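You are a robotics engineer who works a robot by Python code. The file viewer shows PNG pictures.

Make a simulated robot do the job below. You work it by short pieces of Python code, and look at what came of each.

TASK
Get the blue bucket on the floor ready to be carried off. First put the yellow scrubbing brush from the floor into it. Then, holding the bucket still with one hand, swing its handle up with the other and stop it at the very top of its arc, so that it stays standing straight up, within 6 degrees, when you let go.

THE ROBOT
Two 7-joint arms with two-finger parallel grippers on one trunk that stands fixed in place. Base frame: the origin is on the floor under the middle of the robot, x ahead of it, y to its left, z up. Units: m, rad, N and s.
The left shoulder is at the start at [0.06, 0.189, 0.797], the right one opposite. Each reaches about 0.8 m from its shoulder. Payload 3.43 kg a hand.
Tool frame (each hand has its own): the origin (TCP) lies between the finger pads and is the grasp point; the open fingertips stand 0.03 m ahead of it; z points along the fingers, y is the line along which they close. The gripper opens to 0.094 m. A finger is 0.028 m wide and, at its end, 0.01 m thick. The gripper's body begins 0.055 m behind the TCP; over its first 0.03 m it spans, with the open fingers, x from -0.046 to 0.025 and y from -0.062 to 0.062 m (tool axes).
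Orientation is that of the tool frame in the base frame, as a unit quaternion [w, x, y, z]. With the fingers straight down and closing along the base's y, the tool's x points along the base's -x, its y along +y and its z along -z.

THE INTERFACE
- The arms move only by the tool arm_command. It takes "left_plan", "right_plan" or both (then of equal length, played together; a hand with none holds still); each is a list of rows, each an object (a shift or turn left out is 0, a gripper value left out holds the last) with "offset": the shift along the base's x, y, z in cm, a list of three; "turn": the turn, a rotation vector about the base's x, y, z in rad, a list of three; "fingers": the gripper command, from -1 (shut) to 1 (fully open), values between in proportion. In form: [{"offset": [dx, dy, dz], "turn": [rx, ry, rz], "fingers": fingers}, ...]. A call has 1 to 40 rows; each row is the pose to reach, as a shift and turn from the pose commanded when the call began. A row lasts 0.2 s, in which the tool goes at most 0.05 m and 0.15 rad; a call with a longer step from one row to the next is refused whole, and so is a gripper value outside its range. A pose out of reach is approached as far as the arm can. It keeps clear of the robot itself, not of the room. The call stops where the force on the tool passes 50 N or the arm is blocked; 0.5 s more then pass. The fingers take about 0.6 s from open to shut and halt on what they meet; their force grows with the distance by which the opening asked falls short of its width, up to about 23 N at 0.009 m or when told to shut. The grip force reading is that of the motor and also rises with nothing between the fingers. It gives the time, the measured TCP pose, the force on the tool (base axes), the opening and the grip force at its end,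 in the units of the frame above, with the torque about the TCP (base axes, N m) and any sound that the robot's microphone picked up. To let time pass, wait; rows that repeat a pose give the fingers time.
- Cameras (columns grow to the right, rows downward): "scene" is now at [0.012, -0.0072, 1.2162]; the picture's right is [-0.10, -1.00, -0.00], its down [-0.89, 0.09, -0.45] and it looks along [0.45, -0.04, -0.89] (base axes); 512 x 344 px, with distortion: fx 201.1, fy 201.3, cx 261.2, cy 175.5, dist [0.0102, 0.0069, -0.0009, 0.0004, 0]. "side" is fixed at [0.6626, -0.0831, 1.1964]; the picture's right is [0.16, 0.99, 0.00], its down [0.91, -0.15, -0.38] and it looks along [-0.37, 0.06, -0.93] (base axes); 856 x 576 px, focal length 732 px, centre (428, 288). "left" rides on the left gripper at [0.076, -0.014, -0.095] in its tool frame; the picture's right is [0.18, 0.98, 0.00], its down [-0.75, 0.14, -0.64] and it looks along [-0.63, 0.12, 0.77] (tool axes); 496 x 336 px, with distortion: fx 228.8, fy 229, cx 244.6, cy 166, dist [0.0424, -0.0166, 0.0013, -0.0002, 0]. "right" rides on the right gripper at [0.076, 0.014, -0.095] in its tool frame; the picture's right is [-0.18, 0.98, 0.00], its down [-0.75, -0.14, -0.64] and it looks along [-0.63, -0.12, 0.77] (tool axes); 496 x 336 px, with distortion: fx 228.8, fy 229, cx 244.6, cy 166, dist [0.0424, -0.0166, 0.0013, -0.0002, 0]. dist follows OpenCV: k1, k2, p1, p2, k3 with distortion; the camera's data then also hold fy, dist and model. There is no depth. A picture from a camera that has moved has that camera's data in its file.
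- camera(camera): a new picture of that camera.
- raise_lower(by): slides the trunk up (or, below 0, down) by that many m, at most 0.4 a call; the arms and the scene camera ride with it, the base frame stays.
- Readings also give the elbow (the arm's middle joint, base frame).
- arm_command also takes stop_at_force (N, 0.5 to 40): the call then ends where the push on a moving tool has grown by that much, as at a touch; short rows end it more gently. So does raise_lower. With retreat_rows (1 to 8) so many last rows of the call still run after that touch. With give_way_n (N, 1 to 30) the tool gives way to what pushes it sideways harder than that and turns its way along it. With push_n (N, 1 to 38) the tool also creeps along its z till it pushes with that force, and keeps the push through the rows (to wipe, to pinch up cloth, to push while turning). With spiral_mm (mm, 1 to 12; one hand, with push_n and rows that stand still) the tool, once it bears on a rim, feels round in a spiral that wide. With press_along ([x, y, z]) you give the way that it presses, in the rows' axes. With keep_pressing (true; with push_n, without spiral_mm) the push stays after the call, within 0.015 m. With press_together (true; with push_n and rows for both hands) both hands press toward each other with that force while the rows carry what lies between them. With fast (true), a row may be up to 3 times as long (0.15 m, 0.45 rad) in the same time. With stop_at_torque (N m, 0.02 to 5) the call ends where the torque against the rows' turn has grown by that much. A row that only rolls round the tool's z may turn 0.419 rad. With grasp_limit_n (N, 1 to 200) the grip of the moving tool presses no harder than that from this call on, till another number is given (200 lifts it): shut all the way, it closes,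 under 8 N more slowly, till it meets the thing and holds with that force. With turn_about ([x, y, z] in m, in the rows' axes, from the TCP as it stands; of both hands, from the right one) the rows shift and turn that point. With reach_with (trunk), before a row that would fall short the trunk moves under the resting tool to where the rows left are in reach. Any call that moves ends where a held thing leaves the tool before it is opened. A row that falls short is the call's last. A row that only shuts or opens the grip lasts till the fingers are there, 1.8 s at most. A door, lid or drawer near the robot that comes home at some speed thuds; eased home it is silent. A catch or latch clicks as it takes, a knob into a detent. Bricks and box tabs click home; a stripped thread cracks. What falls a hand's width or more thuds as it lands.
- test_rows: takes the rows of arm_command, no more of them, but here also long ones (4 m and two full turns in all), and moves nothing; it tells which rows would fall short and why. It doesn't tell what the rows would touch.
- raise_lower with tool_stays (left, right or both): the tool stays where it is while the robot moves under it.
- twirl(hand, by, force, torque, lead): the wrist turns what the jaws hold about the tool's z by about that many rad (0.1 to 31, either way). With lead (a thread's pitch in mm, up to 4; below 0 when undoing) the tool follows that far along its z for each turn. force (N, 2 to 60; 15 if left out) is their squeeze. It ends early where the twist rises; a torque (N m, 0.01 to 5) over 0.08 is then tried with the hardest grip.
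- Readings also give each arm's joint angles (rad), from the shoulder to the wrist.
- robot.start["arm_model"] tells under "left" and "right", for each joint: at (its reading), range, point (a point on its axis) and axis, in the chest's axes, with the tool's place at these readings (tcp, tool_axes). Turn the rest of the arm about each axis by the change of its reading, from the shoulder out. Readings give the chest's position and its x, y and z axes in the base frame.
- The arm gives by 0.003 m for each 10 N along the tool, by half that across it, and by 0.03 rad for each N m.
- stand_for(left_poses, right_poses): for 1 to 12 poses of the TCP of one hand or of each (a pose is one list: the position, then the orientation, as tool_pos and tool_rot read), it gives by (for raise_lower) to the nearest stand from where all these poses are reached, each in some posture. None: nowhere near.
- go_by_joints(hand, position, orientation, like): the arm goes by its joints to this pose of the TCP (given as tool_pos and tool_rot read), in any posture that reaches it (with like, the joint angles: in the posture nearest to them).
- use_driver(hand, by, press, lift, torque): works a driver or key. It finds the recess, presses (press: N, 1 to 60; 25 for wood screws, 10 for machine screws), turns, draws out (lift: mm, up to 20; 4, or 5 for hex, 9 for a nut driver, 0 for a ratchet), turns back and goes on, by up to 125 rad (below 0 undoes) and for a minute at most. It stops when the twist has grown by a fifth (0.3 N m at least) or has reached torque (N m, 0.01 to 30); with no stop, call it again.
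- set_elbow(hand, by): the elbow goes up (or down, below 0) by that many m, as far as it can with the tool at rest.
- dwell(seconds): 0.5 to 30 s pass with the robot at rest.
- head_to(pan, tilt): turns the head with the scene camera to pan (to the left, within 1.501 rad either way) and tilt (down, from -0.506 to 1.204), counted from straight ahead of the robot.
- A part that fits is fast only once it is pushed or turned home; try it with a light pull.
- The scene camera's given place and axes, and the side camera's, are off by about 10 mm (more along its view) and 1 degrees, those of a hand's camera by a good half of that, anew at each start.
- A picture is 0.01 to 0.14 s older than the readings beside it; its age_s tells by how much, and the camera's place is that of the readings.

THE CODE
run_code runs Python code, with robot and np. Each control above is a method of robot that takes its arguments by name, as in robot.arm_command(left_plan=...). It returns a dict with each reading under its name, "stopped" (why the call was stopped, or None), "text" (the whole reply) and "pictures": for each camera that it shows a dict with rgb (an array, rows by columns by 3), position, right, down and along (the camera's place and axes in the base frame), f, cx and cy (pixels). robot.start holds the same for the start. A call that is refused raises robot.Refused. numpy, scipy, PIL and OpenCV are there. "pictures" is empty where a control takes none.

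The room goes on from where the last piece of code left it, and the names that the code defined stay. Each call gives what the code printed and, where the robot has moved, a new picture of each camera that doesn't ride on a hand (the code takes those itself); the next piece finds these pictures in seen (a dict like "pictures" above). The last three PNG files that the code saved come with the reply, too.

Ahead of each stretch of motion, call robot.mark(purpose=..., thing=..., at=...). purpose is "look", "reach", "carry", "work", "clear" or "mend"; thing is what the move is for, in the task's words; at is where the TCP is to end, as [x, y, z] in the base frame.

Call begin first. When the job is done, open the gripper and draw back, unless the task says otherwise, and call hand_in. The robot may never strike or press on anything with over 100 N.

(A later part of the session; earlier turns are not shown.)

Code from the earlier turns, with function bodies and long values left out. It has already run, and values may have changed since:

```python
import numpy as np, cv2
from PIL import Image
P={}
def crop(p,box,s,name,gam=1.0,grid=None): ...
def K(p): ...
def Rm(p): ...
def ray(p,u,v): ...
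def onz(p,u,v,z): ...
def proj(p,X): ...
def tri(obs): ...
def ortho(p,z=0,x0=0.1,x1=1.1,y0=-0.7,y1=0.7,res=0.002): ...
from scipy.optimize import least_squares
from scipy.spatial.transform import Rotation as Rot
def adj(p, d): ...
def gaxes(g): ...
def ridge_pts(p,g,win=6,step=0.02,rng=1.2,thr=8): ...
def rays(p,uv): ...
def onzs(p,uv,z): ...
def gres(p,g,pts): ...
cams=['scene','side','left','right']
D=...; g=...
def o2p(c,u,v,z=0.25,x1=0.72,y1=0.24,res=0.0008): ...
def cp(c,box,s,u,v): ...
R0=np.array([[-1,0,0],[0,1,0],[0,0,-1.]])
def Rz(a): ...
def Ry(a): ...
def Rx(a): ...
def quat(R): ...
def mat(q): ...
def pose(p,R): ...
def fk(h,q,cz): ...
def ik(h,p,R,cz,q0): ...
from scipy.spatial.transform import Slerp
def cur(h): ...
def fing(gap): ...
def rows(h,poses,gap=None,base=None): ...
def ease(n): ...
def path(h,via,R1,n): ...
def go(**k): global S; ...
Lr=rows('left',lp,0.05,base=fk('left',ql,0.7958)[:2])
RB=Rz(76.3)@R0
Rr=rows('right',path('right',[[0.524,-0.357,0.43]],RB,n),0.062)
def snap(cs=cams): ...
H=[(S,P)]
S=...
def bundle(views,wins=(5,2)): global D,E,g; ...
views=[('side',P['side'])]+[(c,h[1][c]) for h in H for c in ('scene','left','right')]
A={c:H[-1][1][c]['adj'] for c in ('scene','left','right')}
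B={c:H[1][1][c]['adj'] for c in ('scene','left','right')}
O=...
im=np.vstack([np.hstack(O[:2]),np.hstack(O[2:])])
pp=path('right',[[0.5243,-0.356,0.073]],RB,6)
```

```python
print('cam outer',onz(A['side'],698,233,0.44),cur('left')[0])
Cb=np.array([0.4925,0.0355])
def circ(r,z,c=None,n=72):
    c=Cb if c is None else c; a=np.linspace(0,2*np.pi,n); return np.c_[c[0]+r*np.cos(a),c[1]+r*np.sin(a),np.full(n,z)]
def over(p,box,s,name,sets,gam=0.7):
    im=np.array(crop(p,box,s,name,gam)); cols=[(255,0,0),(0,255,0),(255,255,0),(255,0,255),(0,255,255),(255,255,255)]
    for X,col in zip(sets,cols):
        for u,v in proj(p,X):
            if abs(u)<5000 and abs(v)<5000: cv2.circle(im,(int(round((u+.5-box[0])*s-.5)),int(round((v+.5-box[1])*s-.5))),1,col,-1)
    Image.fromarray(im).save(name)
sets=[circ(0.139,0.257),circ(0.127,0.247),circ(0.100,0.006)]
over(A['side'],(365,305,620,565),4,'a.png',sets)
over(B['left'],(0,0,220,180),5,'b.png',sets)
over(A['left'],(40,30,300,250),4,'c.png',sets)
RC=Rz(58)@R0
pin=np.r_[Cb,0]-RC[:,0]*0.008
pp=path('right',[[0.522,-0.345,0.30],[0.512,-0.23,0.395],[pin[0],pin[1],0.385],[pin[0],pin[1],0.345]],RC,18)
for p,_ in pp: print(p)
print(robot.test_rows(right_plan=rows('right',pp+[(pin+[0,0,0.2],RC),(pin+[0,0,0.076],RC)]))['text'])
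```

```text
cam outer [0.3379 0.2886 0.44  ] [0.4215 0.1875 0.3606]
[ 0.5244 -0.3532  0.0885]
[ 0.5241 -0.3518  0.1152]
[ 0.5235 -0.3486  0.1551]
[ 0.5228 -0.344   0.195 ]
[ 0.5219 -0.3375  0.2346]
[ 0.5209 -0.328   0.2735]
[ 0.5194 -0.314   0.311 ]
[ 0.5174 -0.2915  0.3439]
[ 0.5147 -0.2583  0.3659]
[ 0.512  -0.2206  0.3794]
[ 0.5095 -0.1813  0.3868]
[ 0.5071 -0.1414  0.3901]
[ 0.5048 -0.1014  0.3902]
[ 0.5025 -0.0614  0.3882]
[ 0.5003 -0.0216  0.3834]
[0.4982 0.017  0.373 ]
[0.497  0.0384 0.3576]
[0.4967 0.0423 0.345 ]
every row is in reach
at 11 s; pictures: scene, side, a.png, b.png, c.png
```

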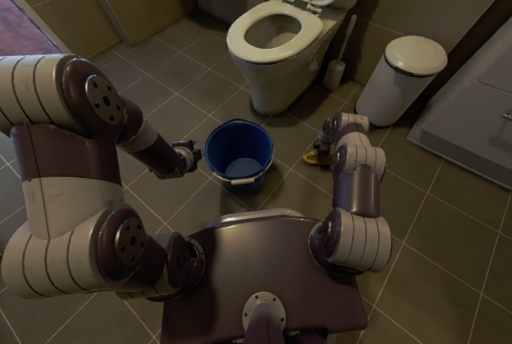

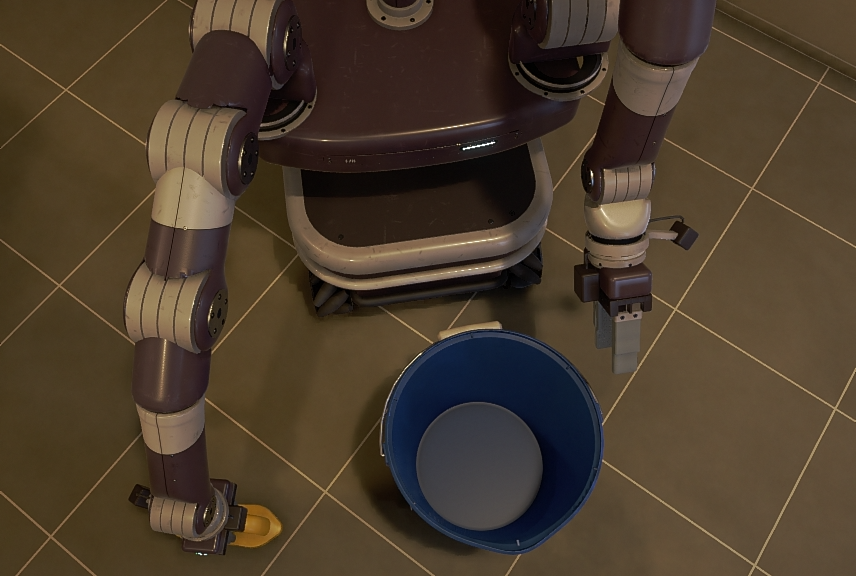

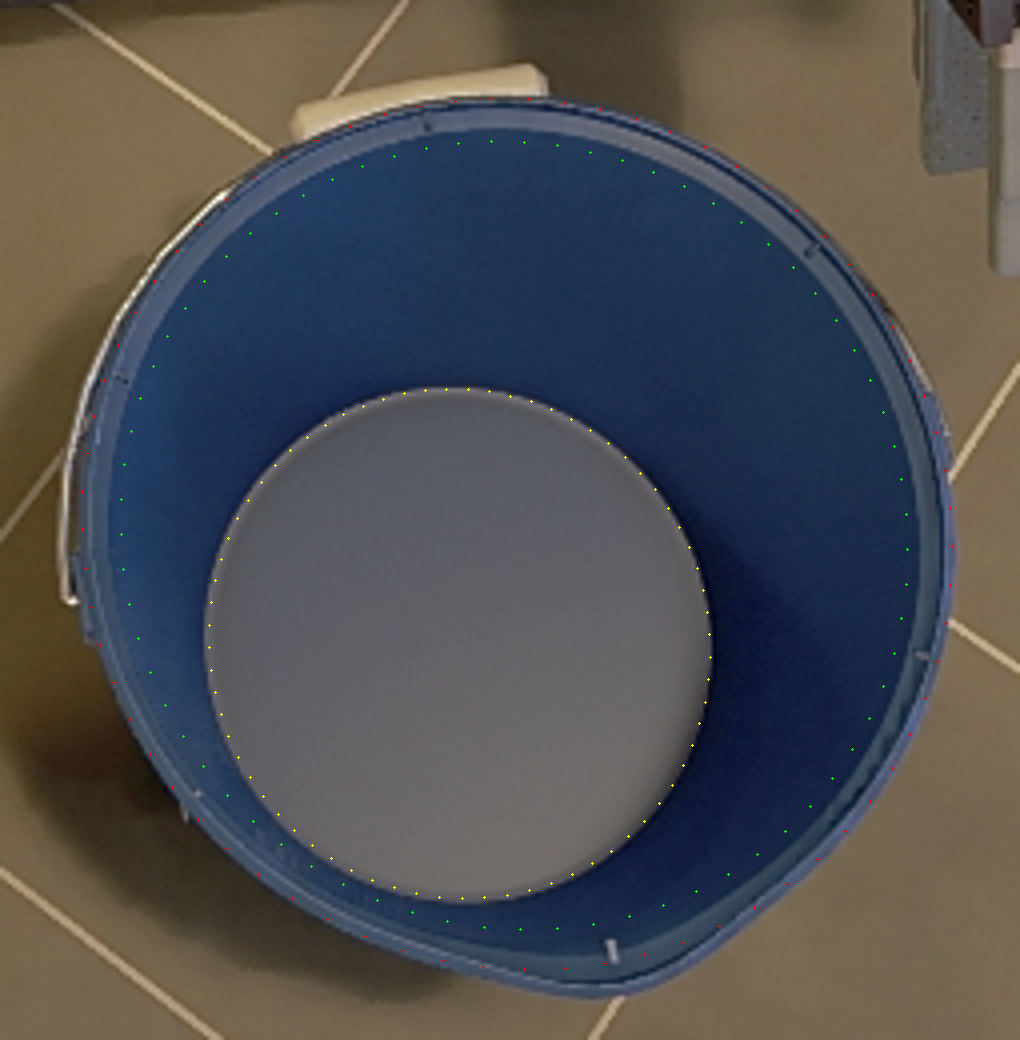

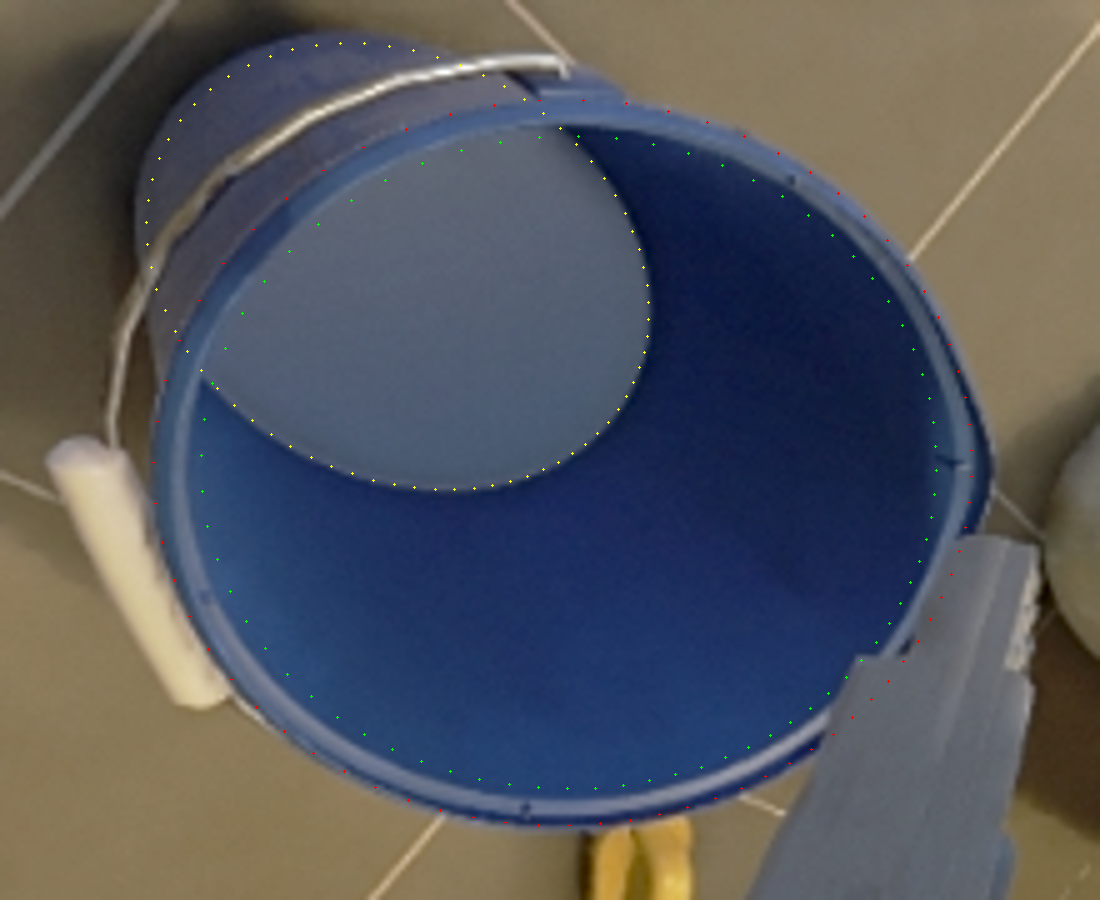

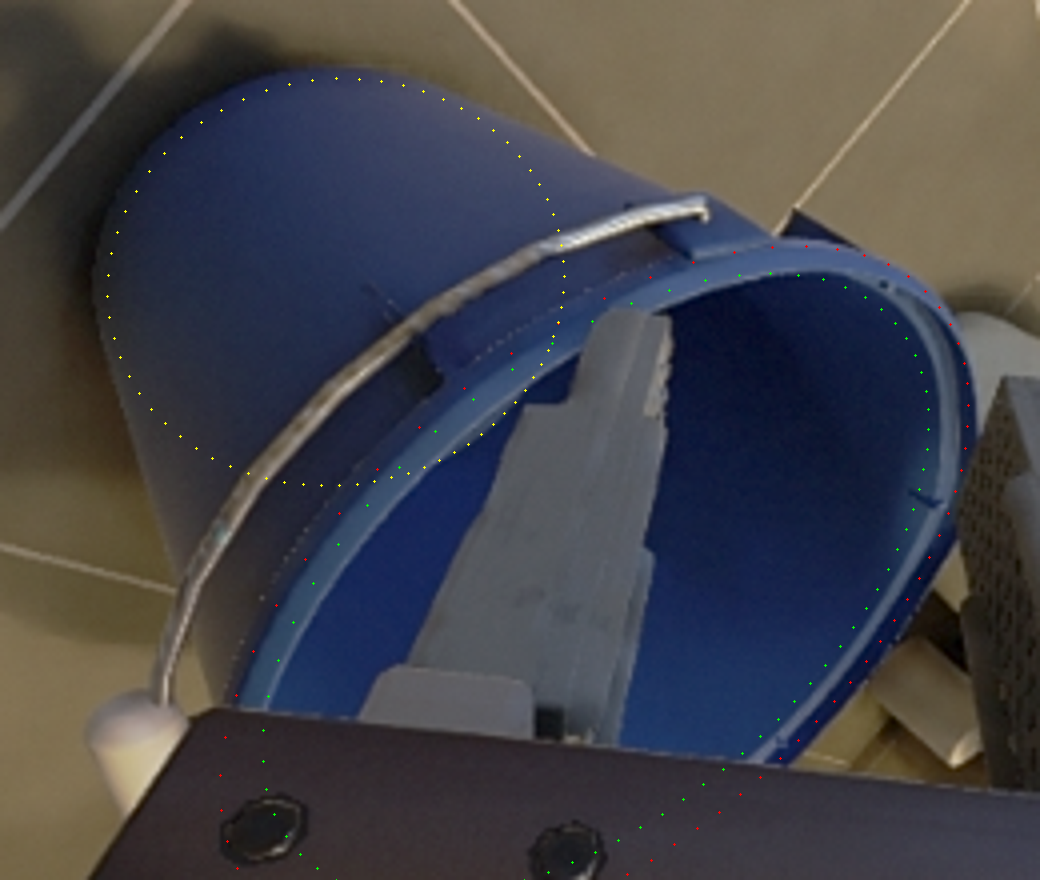

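```python
robot.mark(purpose='carry',thing='yellow scrubbing brush',at=[float(pin[0]),float(pin[1]),0.08])
pp=path('right',[[0.522,-0.345,0.29],[0.512,-0.23,0.385],[0.499,-0.01,0.385],[pin[0],pin[1],0.33],[pin[0],pin[1],0.25],[pin[0],pin[1],0.092]],RC,25)
for p,_ in pp: print(p)
go(right_plan=rows('right',pp))
H.append((S,snap()))
if not S['stopped']:
    p,_=cur('right')
    go(right_plan=[{'offset':[0,0,-0.5*i]} for i in range(1,5)],stop_at_force=3)
H.append((S,snap()))
crop(H[-1][1]['right'],(0,0,496,336),2,'a.png',0.8)
```

```text
[ 0.5244 -0.3532  0.0877]
[ 0.5241 -0.3518  0.1128]
[ 0.5235 -0.3487  0.1504]
[ 0.5228 -0.3443  0.1879]
[ 0.522  -0.338   0.2251]
[ 0.521  -0.3291  0.2618]
[ 0.5196 -0.3161  0.2972]
[ 0.5178 -0.2962  0.3291]
[ 0.5153 -0.2666  0.3522]
[ 0.5127 -0.2325  0.3681]
[ 0.5102 -0.1962  0.3781]
[ 0.5079 -0.1589  0.3834]
[ 0.5056 -0.1213  0.385 ]
[ 0.5034 -0.0836  0.3841]
[ 0.5012 -0.0461  0.3807]
[ 0.4992 -0.0094  0.3723]
[0.4976 0.0214 0.3515]
[0.4969 0.0386 0.3182]
[0.4967 0.0423 0.2808]
[0.4967 0.0423 0.243 ]
[0.4967 0.0423 0.2053]
[0.4967 0.0423 0.1675]
[0.4967 0.0423 0.1298]
[0.4967 0.0423 0.1046]
[0.4967 0.0423 0.092 ]
t: 13.1
left_tool_pos: [0.4197, 0.1902, 0.3602]
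left_tool_rot: [0.254, 0.659, 0.661, 0.254]
left_ft_force: [0.0, 0.1, 0.0]
left_wrist_torque: [-0.03, 0.01, 0.0]
left_finger_gap: 0.0501
left_grip_force: 0.1
left_joint angles: [0.002, 0.075, 0.766, 2.171, 0.0, -0.606, -1.571]
left_elbow: [0.2106, 0.1884, 0.7805]
right_tool_pos: [0.5178, -0.3071, 0.3145]
right_tool_rot: [0.001, -0.582, 0.813, -0.002]
right_ft_force: [-0.3, -0.1, 0.0]
right_wrist_torque: [0.0, 0.0, 0.01]
right_finger_gap: 0.0002
right_grip_force: 17.4
right_joint angles: [0.251, 0.757, 0.321, 1.333, -0.003, 0.726, -1.492]
right_elbow: [0.3166, -0.2576, 0.7009]
right joints allow a turn about the tool's z of: [4.363, -1.396]
trunk travel left (down, up): [-0.112, 0.878]
chest position: [0.0014, 0.0002, 0.5389]
chest axes: [[1.0, -0.0001, -0.0017], [0.0001, 1.0, 0.0004], [0.0017, -0.0004, 1.0]]
head pan, tilt: [-0.099, 1.103]
heard: thud
stopped in row 8 (right hand): the held thing left the tool; the commanded pose is now the measured one
at 13 s; pictures: scene, side, a.png
```

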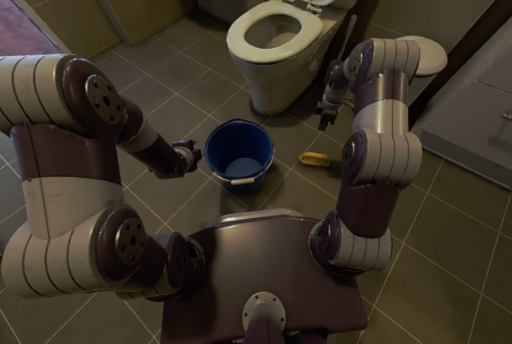

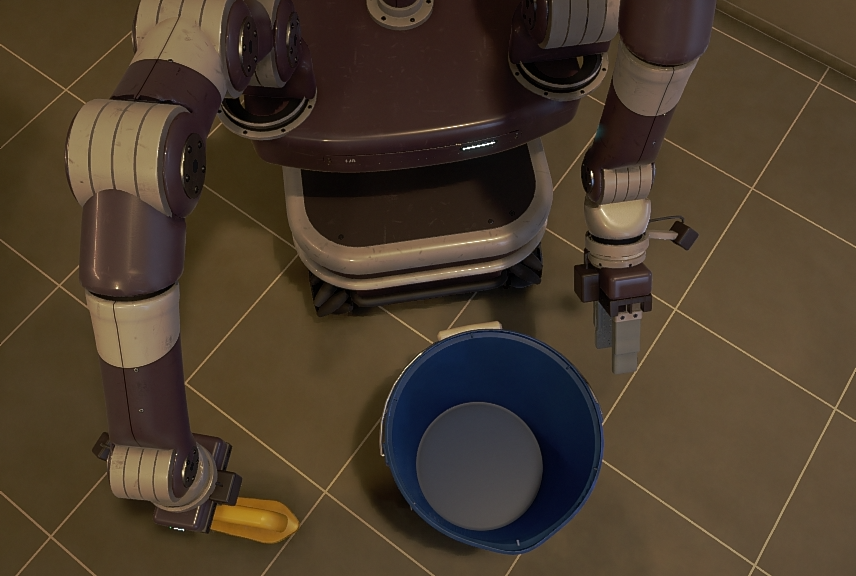

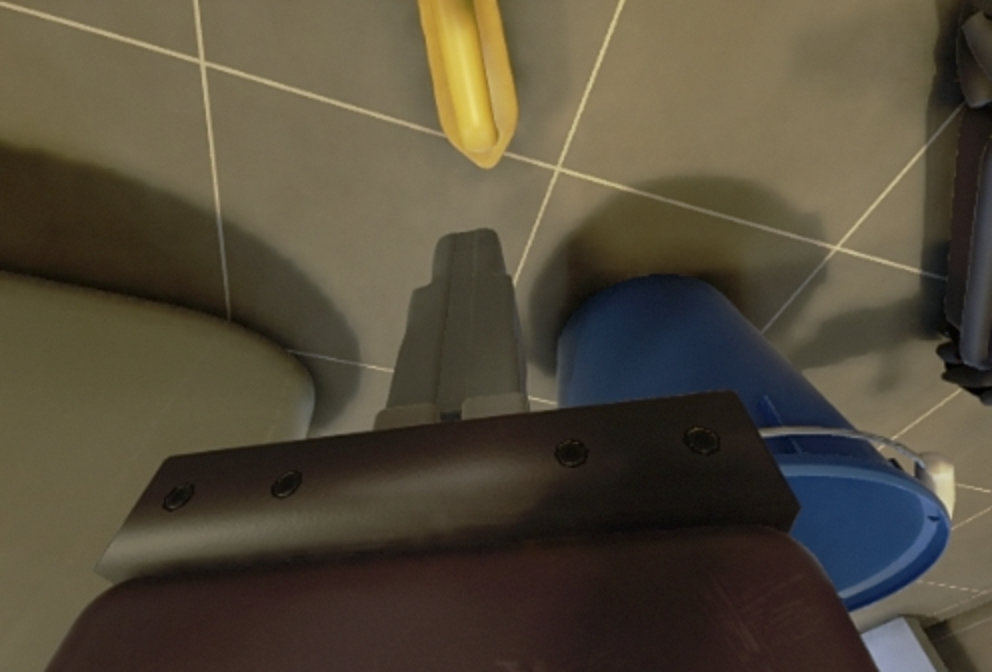

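```python
def cal(pics): return {c:(adj(p,D[c]) if c!='side' else dict(P['side']['adj'],rgb=p['rgb'])) for c,p in pics.items()}
Gp=cal(H[3][1]); N=cal(H[-1][1])
def tool_pts(S_,h,L): return np.array(S_[h+'_tool_pos'])+np.array(L)@mat(S_[h+'_tool_rot']).T
def finger_pts(S_,h):
    gp=S_[h+'_finger_gap']/2
    return tool_pts(S_,h,[[x,y,z] for x in(0.014,) for y in(-gp,gp) for z in np.arange(-0.04,0.031,0.01)])
over(Gp['right'],(130,0,330,230),5,'a.png',[finger_pts(H[3][0],'right')],0.55)
O=[ortho(p,z=0.07,x0=0.45,x1=0.61,y0=-0.45,y1=-0.23,res=0.0004) for p in (N['side'],N['right'],N['scene'],Gp['right'])]
im=np.vstack([np.hstack(O[:2]),np.hstack(O[2:])])
Image.fromarray(((im/255.)**0.7*255).astype(np.uint8)).save('b.png')
i1=crop(N['scene'],(290,140,340,178),12,'c.png',0.7); i2=crop(P['left'],(0,0,75,57),8,'c.png',0.7)
Image.fromarray(np.hstack([np.array(i1),np.array(i2)])).save('c.png')
```

```text
at 13 s; pictures: a.png, b.png, c.png
```

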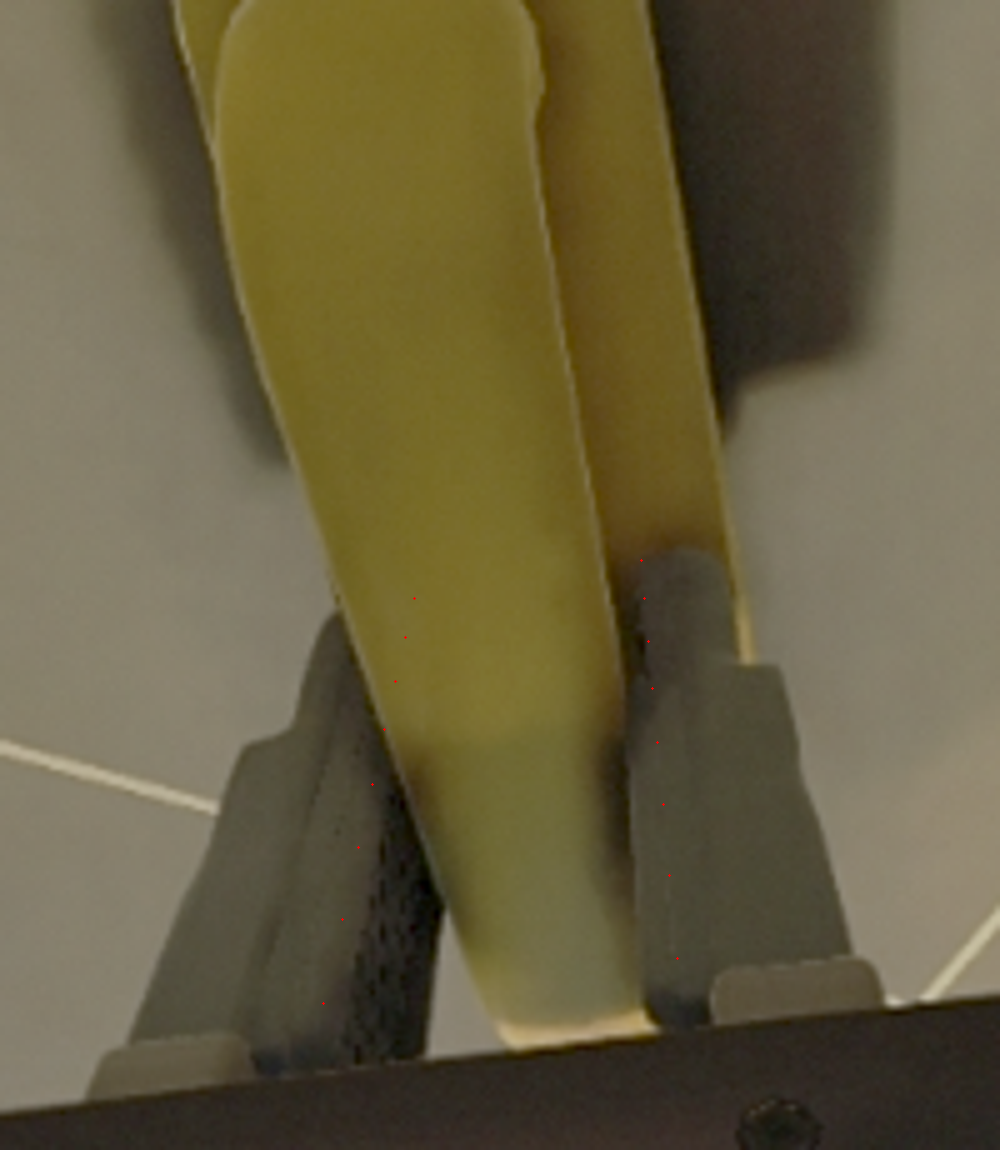

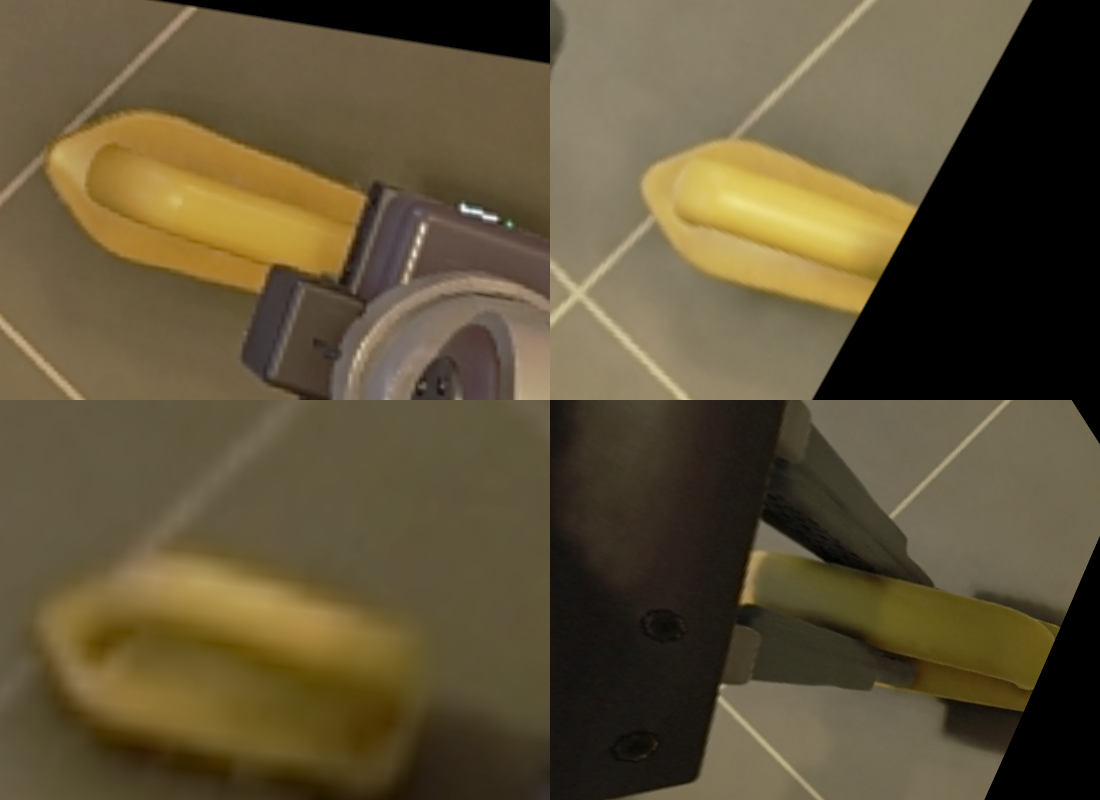

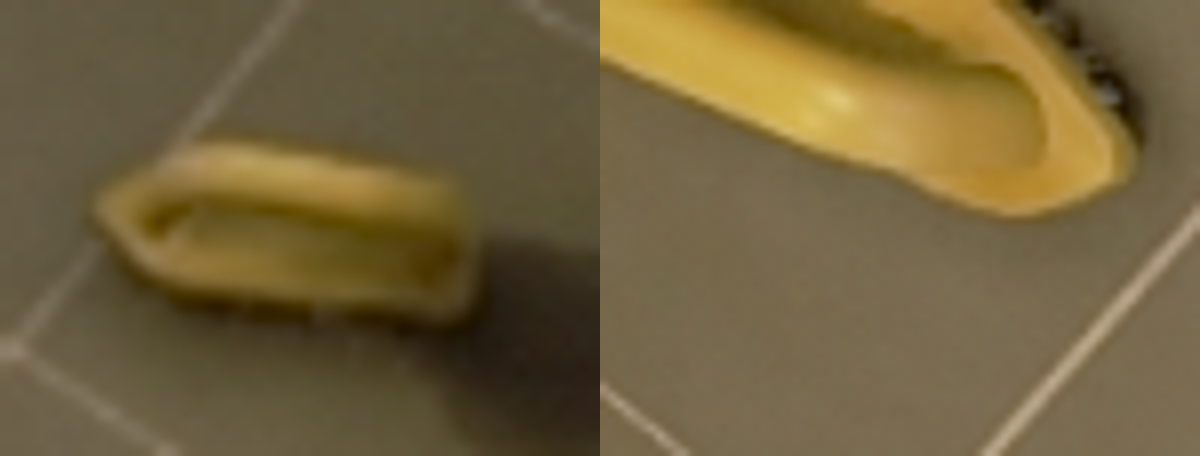

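```python
def ymask(p,z):
    o=ortho(p,z=z,x0=0.45,x1=0.61,y0=-0.47,y1=-0.23,res=0.0004).astype(float)
    return ((o[...,0]-o[...,2])>75)&(o[...,0]>110)
for nme,p in [('old',P['side']['adj']),('new',N['side'])]:
    m=ymask(p,0.034); us=np.where(m.any(0))[0]; u0=us[0]
    uu=np.arange(u0+15,u0+210); cen=[(np.where(m[:,u])[0][[0,-1]]).mean() for u in uu]
    k=np.polyfit(uu,cen,1); print(nme,'tip y',-0.23-u0*0.0004,'ang',np.degrees(np.arctan(k[0])),'x at 75mm',0.61-0.0004*np.polyval(k,u0+190))
```

```text
old tip y -0.28 ang 10.731375106389018 x at 75mm 0.5271054634320025
new tip y -0.254 ang 13.16762554079752 x at 75mm 0.5216124975858701
at 13 s; pictures: none, as the robot has not moved
```

```python
gp=[0.5203,-0.331,0.071]; RB=Rz(73.3)@R0
robot.mark(purpose='mend',thing='yellow scrubbing brush',at=gp)
pp=path('right',[[gp[0],gp[1],0.2],gp],RB,9)
go(right_plan=rows('right',pp+[pp[-1]],[0.062]*9+[0]))
H.append((S,snap()))
crop(H[-1][1]['right'],(0,0,496,336),2,'a.png',0.7)
```

```text
t: 16.4
left_tool_pos: [0.4197, 0.1902, 0.3604]
left_tool_rot: [0.254, 0.659, 0.661, 0.254]
left_ft_force: [0.1, -0.4, 0.2]
left_wrist_torque: [0.0, 0.0, 0.0]
left_finger_gap: 0.0501
left_grip_force: 0.2
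left_joint angles: [0.002, 0.073, 0.766, 2.173, 0.0, -0.607, -1.571]
left_elbow: [0.2106, 0.1884, 0.7805]
right_tool_pos: [0.5204, -0.3307, 0.0707]
right_tool_rot: [-0.001, -0.597, 0.802, 0.002]
right_ft_force: [-0.5, -0.5, 0.6]
right_wrist_torque: [0.0, -0.01, 0.0]
right_finger_gap: 0.0303
right_grip_force: 22.8
right_joint angles: [0.3, 1.501, 0.265, 0.806, 0.0, 0.571, -1.58]
right_elbow: [0.3547, -0.2818, 0.4853]
right joints allow a turn about the tool's z of: [4.538, -1.396]
trunk travel left (down, up): [-0.112, 0.878]
chest position: [0.0014, 0.0002, 0.5389]
chest axes: [[1.0, 0.0, -0.0018], [0.0, 1.0, 0.0004], [0.0018, -0.0004, 1.0]]
head pan, tilt: [-0.099, 1.103]
at 16 s; pictures: scene, side, a.png
```

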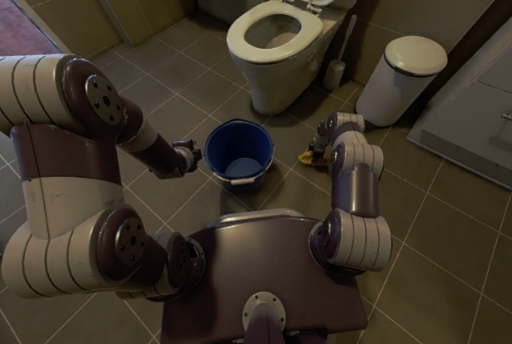

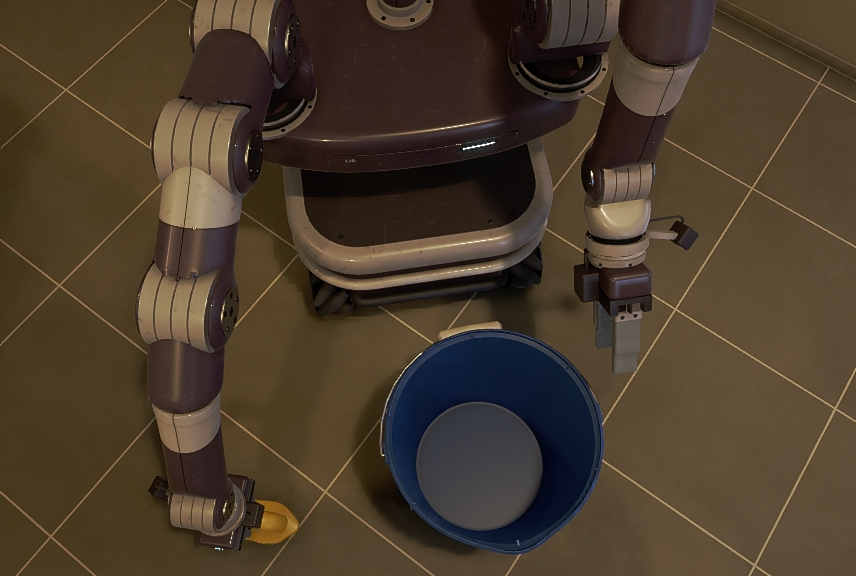

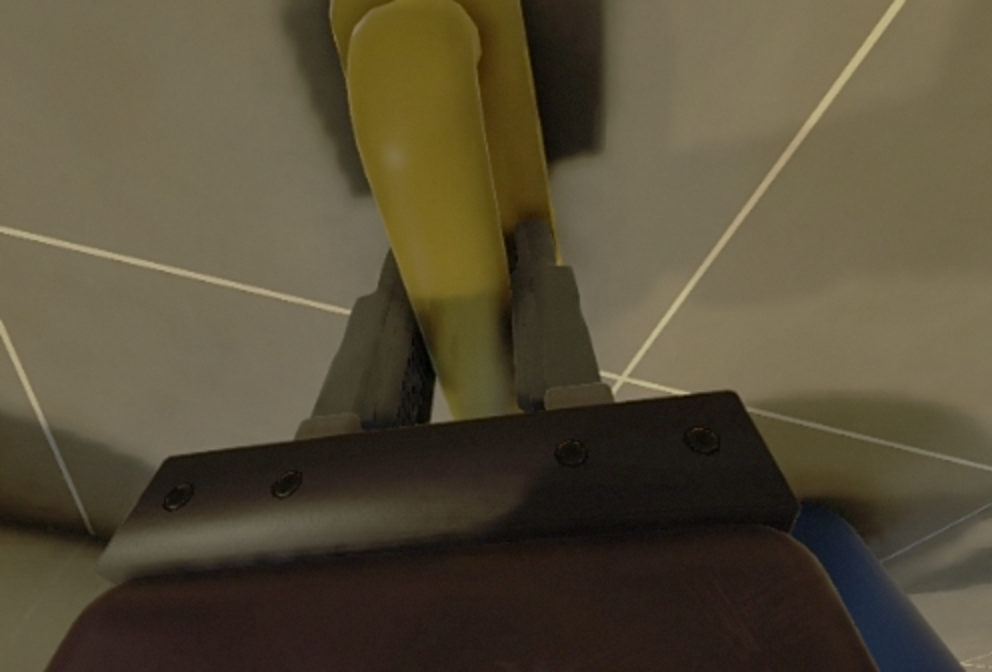

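```python
robot.mark(purpose='carry',thing='yellow scrubbing brush',at=[float(pin[0]),float(pin[1]),0.076])
pp=path('right',[[0.5200,-0.328,0.13]],RB,5)
go(right_plan=rows('right',pp,0))
H.append((S,snap()))
crop(H[-1][1]['right'],(0,0,496,336),2,'a.png',0.7)
```

```text
t: 17.8
left_tool_pos: [0.4197, 0.1902, 0.3603]
left_tool_rot: [0.254, 0.659, 0.661, 0.254]
left_ft_force: [0.2, -0.1, 1.1]
left_wrist_torque: [0.04, 0.01, -0.03]
left_finger_gap: 0.0501
left_grip_force: 0.0
left_joint angles: [0.002, 0.073, 0.766, 2.173, 0.0, -0.607, -1.571]
left_elbow: [0.2106, 0.1884, 0.7805]
right_tool_pos: [0.5215, -0.3289, 0.1303]
right_tool_rot: [0.0, -0.597, 0.802, 0.001]
right_ft_force: [-0.5, 0.6, -0.6]
right_wrist_torque: [0.03, 0.0, 0.0]
right_finger_gap: 0.0303
right_grip_force: 22.5
right_joint angles: [0.295, 1.267, 0.333, 0.986, 0.002, 0.555, -1.574]
right_elbow: [0.3556, -0.2755, 0.5518]
right joints allow a turn about the tool's z of: [4.538, -1.396]
trunk travel left (down, up): [-0.112, 0.878]
chest position: [0.0015, 0.0001, 0.5389]
chest axes: [[1.0, 0.0, -0.0019], [0.0, 1.0, 0.0005], [0.0019, -0.0005, 1.0]]
head pan, tilt: [-0.099, 1.103]
at 18 s; pictures: scene, side, a.png
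```

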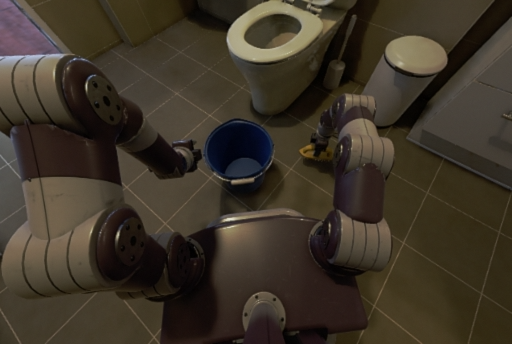

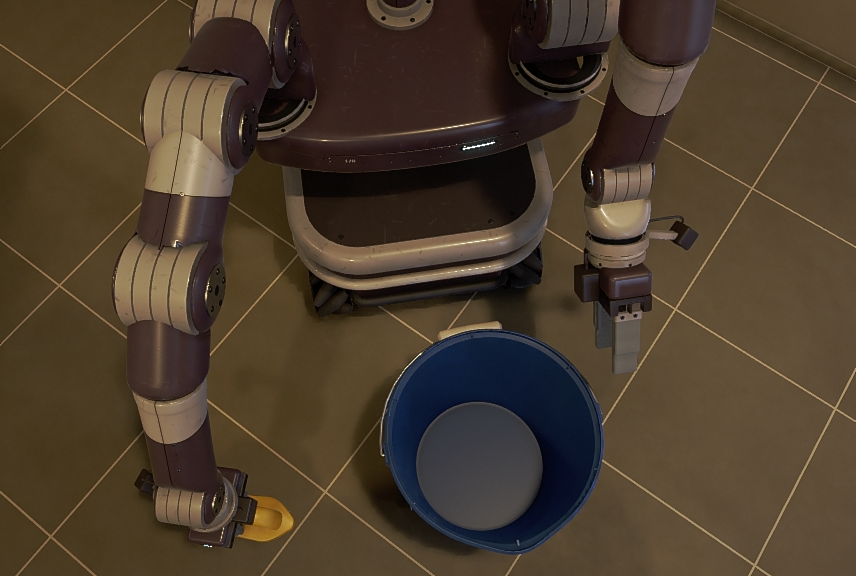

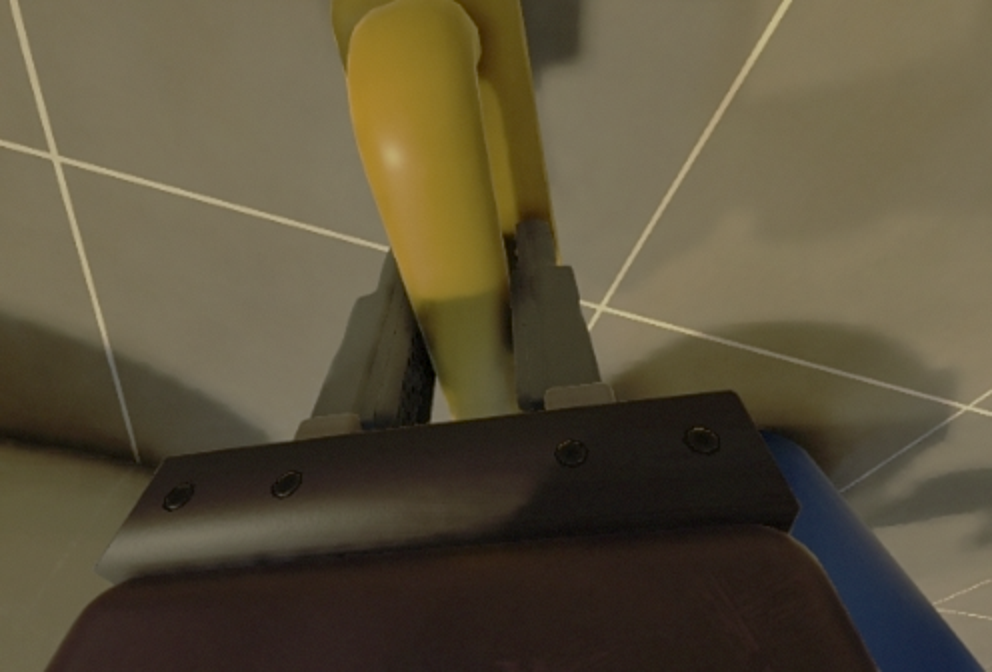

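```python
pp=path('right',[[0.519,-0.32,0.29],[0.512,-0.22,0.38],[0.499,-0.01,0.38],[pin[0],pin[1],0.33],[pin[0],pin[1],0.25],[pin[0],pin[1],0.087]],RC,32)
go(right_plan=rows('right',pp,0))
H.append((S,snap()))
if not S['stopped']:
    go(right_plan=[{'offset':[0,0,-0.3*i],'fingers':-1} for i in range(1,7)],stop_at_force=3)
    H.append((S,snap()))
crop(H[-1][1]['right'],(0,0,496,336),2,'a.png',0.7)
```

```text
t: 24.6
left_tool_pos: [0.4197, 0.1906, 0.3601]
left_tool_rot: [0.254, 0.659, 0.661, 0.254]
left_ft_force: [0.0, 0.3, 0.4]
left_wrist_torque: [-0.04, -0.02, -0.04]
left_finger_gap: 0.0501
left_grip_force: 0.0
left_joint angles: [0.002, 0.073, 0.766, 2.173, 0.0, -0.606, -1.571]
left_elbow: [0.2106, 0.1884, 0.7805]
right_tool_pos: [0.4956, 0.0422, 0.0862]
right_tool_rot: [0.001, -0.486, 0.874, -0.003]
right_ft_force: [-1.1, -0.4, -0.7]
right_wrist_torque: [0.02, -0.01, 0.05]
right_finger_gap: 0.0303
right_grip_force: 23.2
right_joint angles: [-0.49, 1.466, 0.276, 0.785, -0.009, 0.609, -0.518]
right_elbow: [0.3297, -0.0468, 0.492]
right joints allow a turn about the tool's z of: [3.491, -2.443]
trunk travel left (down, up): [-0.112, 0.878]
chest position: [0.0007, 0.0004, 0.5399]
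chest axes: [[1.0, 0.0, -0.0019], [0.0, 1.0, -0.0008], [0.0019, 0.0008, 1.0]]
head pan, tilt: [-0.099, 1.103]
t: 26.4
left_tool_pos: [0.4197, 0.1906, 0.3601]
left_tool_rot: [0.254, 0.659, 0.661, 0.254]
left_ft_force: [-0.2, -0.3, -0.1]
left_wrist_torque: [0.0, 0.04, 0.02]
left_finger_gap: 0.0501
left_grip_force: 0.1
left_joint angles: [0.002, 0.075, 0.766, 2.173, 0.0, -0.606, -1.571]
left_elbow: [0.2106, 0.1884, 0.7805]
right_tool_pos: [0.4959, 0.0437, 0.0738]
right_tool_rot: [0.001, -0.486, 0.874, -0.003]
right_ft_force: [-0.6, 0.1, -0.5]
right_wrist_torque: [0.01, -0.04, 0.01]
right_finger_gap: 0.0303
right_grip_force: 23.4
right_joint angles: [-0.492, 1.525, 0.255, 0.74, -0.009, 0.616, -0.517]
right_elbow: [0.3296, -0.0458, 0.48]
right joints allow a turn about the tool's z of: [3.491, -2.443]
trunk travel left (down, up): [-0.112, 0.878]
chest position: [0.0006, 0.0004, 0.5398]
chest axes: [[1.0, 0.0, -0.0017], [0.0, 1.0, -0.0008], [0.0017, 0.0008, 1.0]]
head pan, tilt: [-0.099, 1.103]
stopped in row 6 (right hand): the force on the tool changed by as much as was asked; the commanded pose now lies on the row's line, as far along as the tool got
at 26 s; pictures: scene, side, a.png
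```

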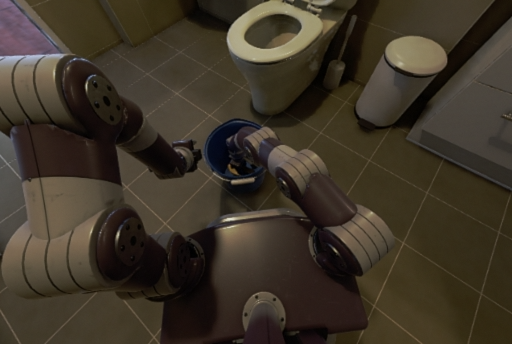

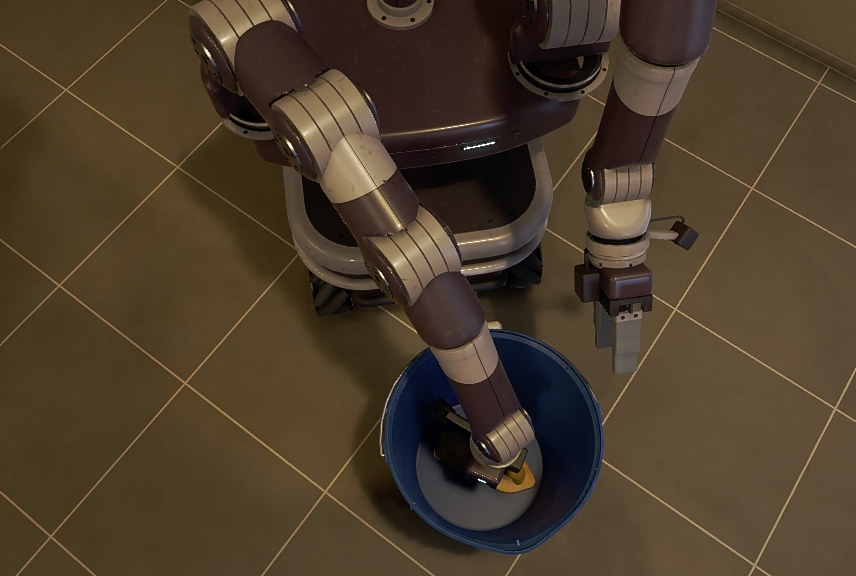

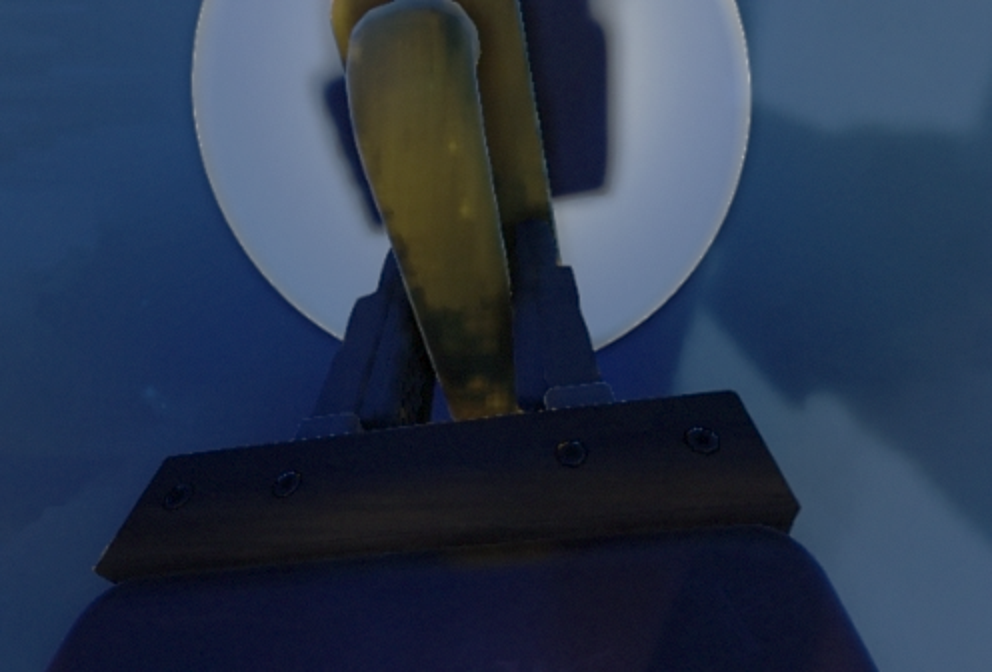

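```python
az=-38; er=np.array([np.cos(np.radians(az)),np.sin(np.radians(az)),0])
RR=Rz(az)@Ry(5)@Rz(90)@R0
prim=np.r_[Cb,0.252]+er*0.134
print(prim,RR[:,2],ik('right',prim,RR,0.539,np.array(S['right_joint angles'])),ik('right',prim-RR[:,2]*0.06,RR,0.539,np.array(S['right_joint angles'])))
p0,R_=cur('right')
up=[(p0,R_)]+path('right',[[p0[0],p0[1],0.2],[p0[0]+0.012,p0[1]-0.01,0.315],prim-RR[:,2]*0.08,prim-RR[:,2]*0.05],RR,13)
for p,_ in up: print(p,np.linalg.norm(p[:2]-Cb))
print(robot.test_rows(right_plan=rows('right',up+[(prim-RR[:,2]*0.025,RR),(prim,RR)],0.05))['text'])
```

```text
[ 0.5981 -0.047   0.252 ] [-0.0687  0.0537 -0.9962] (array([-0.2325,  1.4228, -0.2144,  0.9876,  0.082 ,  0.9599, -0.7209]), np.float64(0.04321281060710079)) (array([-0.2257,  1.2655, -0.2146,  1.104 ,  0.0805,  0.9599, -0.7241]), np.float64(0.0859871306942158))
[0.4959 0.0437 0.0738] 0.00887693640846887
[0.4959 0.0437 0.0849] 0.008872373266459089
[0.496  0.0436 0.107 ] 0.008834778111805108
[0.4964 0.0433 0.1401] 0.008709598429178131
[0.4971 0.0427 0.1733] 0.008542342860955902
[0.4983 0.0417 0.2064] 0.008491687881044168
[0.5003 0.04   0.2395] 0.009019545207480212
[0.5043 0.0367 0.2722] 0.011854439439631449
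[0.5167 0.0258 0.3006] 0.02608605600442825
[0.5377 0.0072 0.3178] 0.053335693029616806
[ 0.562  -0.0143  0.3243] 0.08549084969758171
[ 0.5867 -0.0363  0.3237] 0.11841351551190957
[ 0.6002 -0.0484  0.3126] 0.1365762591092354
[ 0.6015 -0.0497  0.3018] 0.13835778713738295
right hand would fall short: row 11, 12, 13, 14, 15, 16 (row 11: joint 6 at its end (1 is at the shoulder); short by 0.01 m and 0.0 rad; no clear posture reaches the last pose from here; it does with the tool turned by [-0.157, -0.209, 0.0] rad about the base axes; with reach_with the robot looks for a place from which the rows are in reach)
at 26 s; pictures: scene, side
```

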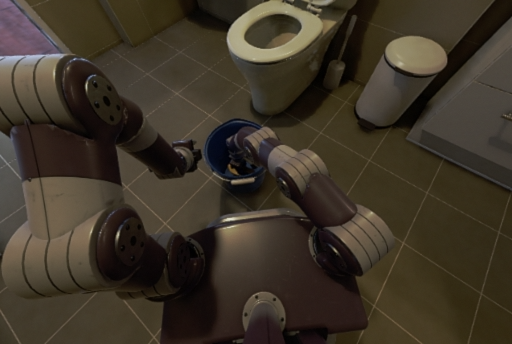

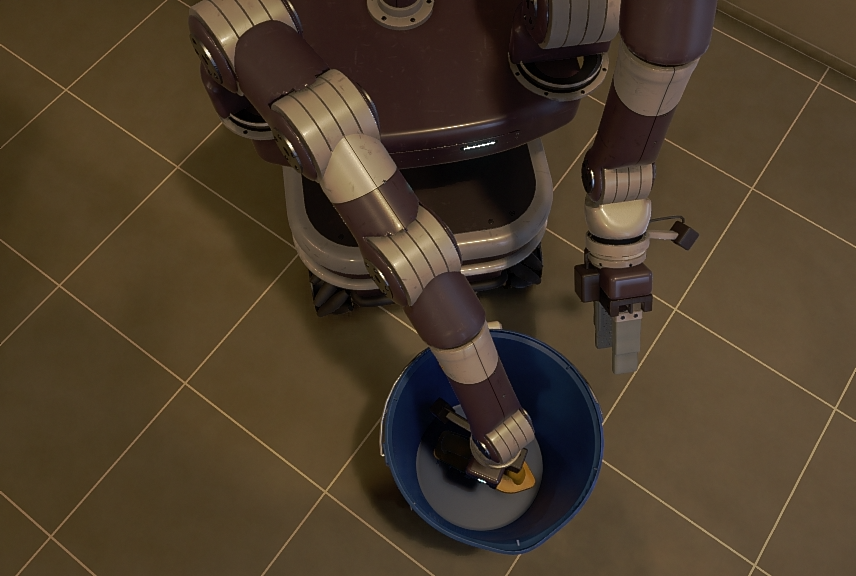

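```python
RR=Rz(az)@Ry(5.5)@Rx(12)@Rz(90)@R0
print(prim,RR[:,2],ik('right',prim,RR,0.539,np.array(S['right_joint angles'])),ik('right',prim-RR[:,2]*0.06,RR,0.539,np.array(S['right_joint angles'])))
up=[(p0,R_)]+path('right',[[p0[0],p0[1],0.2],[p0[0]+0.012,p0[1]-0.01,0.315],prim-RR[:,2]*0.08,prim-RR[:,2]*0.05],RR,13)
for p,_ in up: print(p,np.linalg.norm(p[:2]-Cb))
print(robot.test_rows(right_plan=rows('right',up+[(prim-RR[:,2]*0.025,RR),(prim,RR)],0.05))['text'])
```

```text
[ 0.5981 -0.047   0.252 ] [ 0.0541  0.2216 -0.9736] (array([-0.1804,  1.1421,  0.2436,  0.8899,  0.2967,  0.793 , -0.918 ]), np.float64(1.2299446146911844e-05)) (array([-0.1568,  0.9929,  0.233 ,  0.9989,  0.2847,  0.8468, -0.9222]), np.float64(1.2456148283075952e-05))
[0.4959 0.0437 0.0738] 0.00887693640846887
[0.4959 0.0437 0.0849] 0.008872345658619588
[0.496  0.0436 0.1071] 0.008834496978354872
[0.4964 0.0433 0.1404] 0.008708577744879667
[0.4971 0.0427 0.1736] 0.00854089033631564
[0.4983 0.0417 0.2069] 0.008493285355457625
[0.5003 0.04   0.24  ] 0.009037843678854221
[0.5043 0.0364 0.2728] 0.011879001204445275
[0.516  0.0239 0.3009] 0.02621895728026922
[0.535  0.0025 0.3174] 0.05380343086534711
[ 0.5566 -0.022   0.3233] 0.0861017551636666
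[ 0.579  -0.0464  0.3224] 0.11915513291693398
[ 0.5929 -0.0584  0.3113] 0.1374640706334743
[ 0.5954 -0.0581  0.3007] 0.13907662911023747
every row is in reach
at 26 s; pictures: scene, side
```

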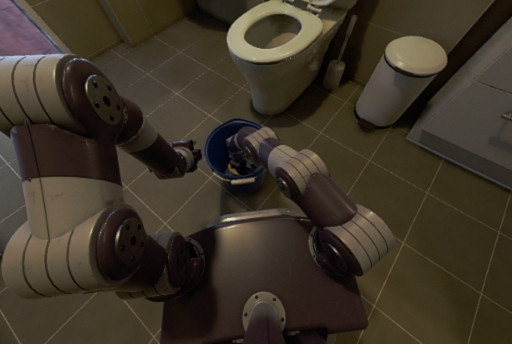

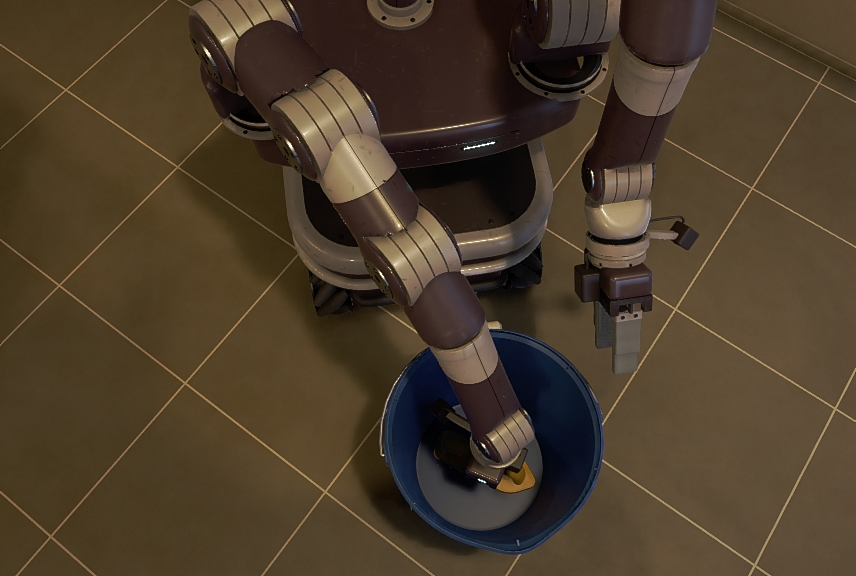

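```python
sl=Slerp([0,1],Rot.from_matrix([R_,RR])); fr=np.r_[np.zeros(4),np.minimum(ease(10),1)]
up=[(p,sl(f_).as_matrix()) for (p,_),f_ in zip(up,fr)]
robot.mark(purpose='clear',thing='yellow scrubbing brush',at=[float(v) for v in up[-1][0]])
go(right_plan=rows('right',up,0.05))
H.append((S,snap())); N=cal(H[-1][1])
sets=[circ(0.139,0.256),circ(0.131,0.247),circ(0.100,0.004),[prim]]
over(N['right'],(0,0,496,336),2,'a.png',sets)
over(N['side'],(365,305,620,565),4,'b.png',sets)
```

```text
t: 29.9
left_tool_pos: [0.4197, 0.1904, 0.3603]
left_tool_rot: [0.254, 0.659, 0.661, 0.254]
left_ft_force: [0.2, 0.1, 0.0]
left_wrist_torque: [-0.01, 0.03, -0.01]
left_finger_gap: 0.0501
left_grip_force: 0.0
left_joint angles: [0.002, 0.073, 0.766, 2.173, 0.0, -0.607, -1.571]
left_elbow: [0.2106, 0.1884, 0.7805]
right_tool_pos: [0.5933, -0.0577, 0.3012]
right_tool_rot: [0.073, -0.43, 0.896, 0.089]
right_ft_force: [0.3, -0.5, 0.9]
right_wrist_torque: [0.02, 0.04, -0.01]
right_finger_gap: 0.05
right_grip_force: 0.1
right_joint angles: [-0.162, 0.991, 0.264, 0.984, 0.288, 0.831, -0.922]
right_elbow: [0.3527, -0.1437, 0.6408]
right joints allow a turn about the tool's z of: [3.84, -2.094]
trunk travel left (down, up): [-0.112, 0.878]
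chest position: [0.0007, 0.0002, 0.5399]
chest axes: [[1.0, 0.0, -0.0019], [0.0, 1.0, -0.0003], [0.0019, 0.0003, 1.0]]
head pan, tilt: [-0.099, 1.103]
at 30 s; pictures: scene, side, a.png, b.png
```

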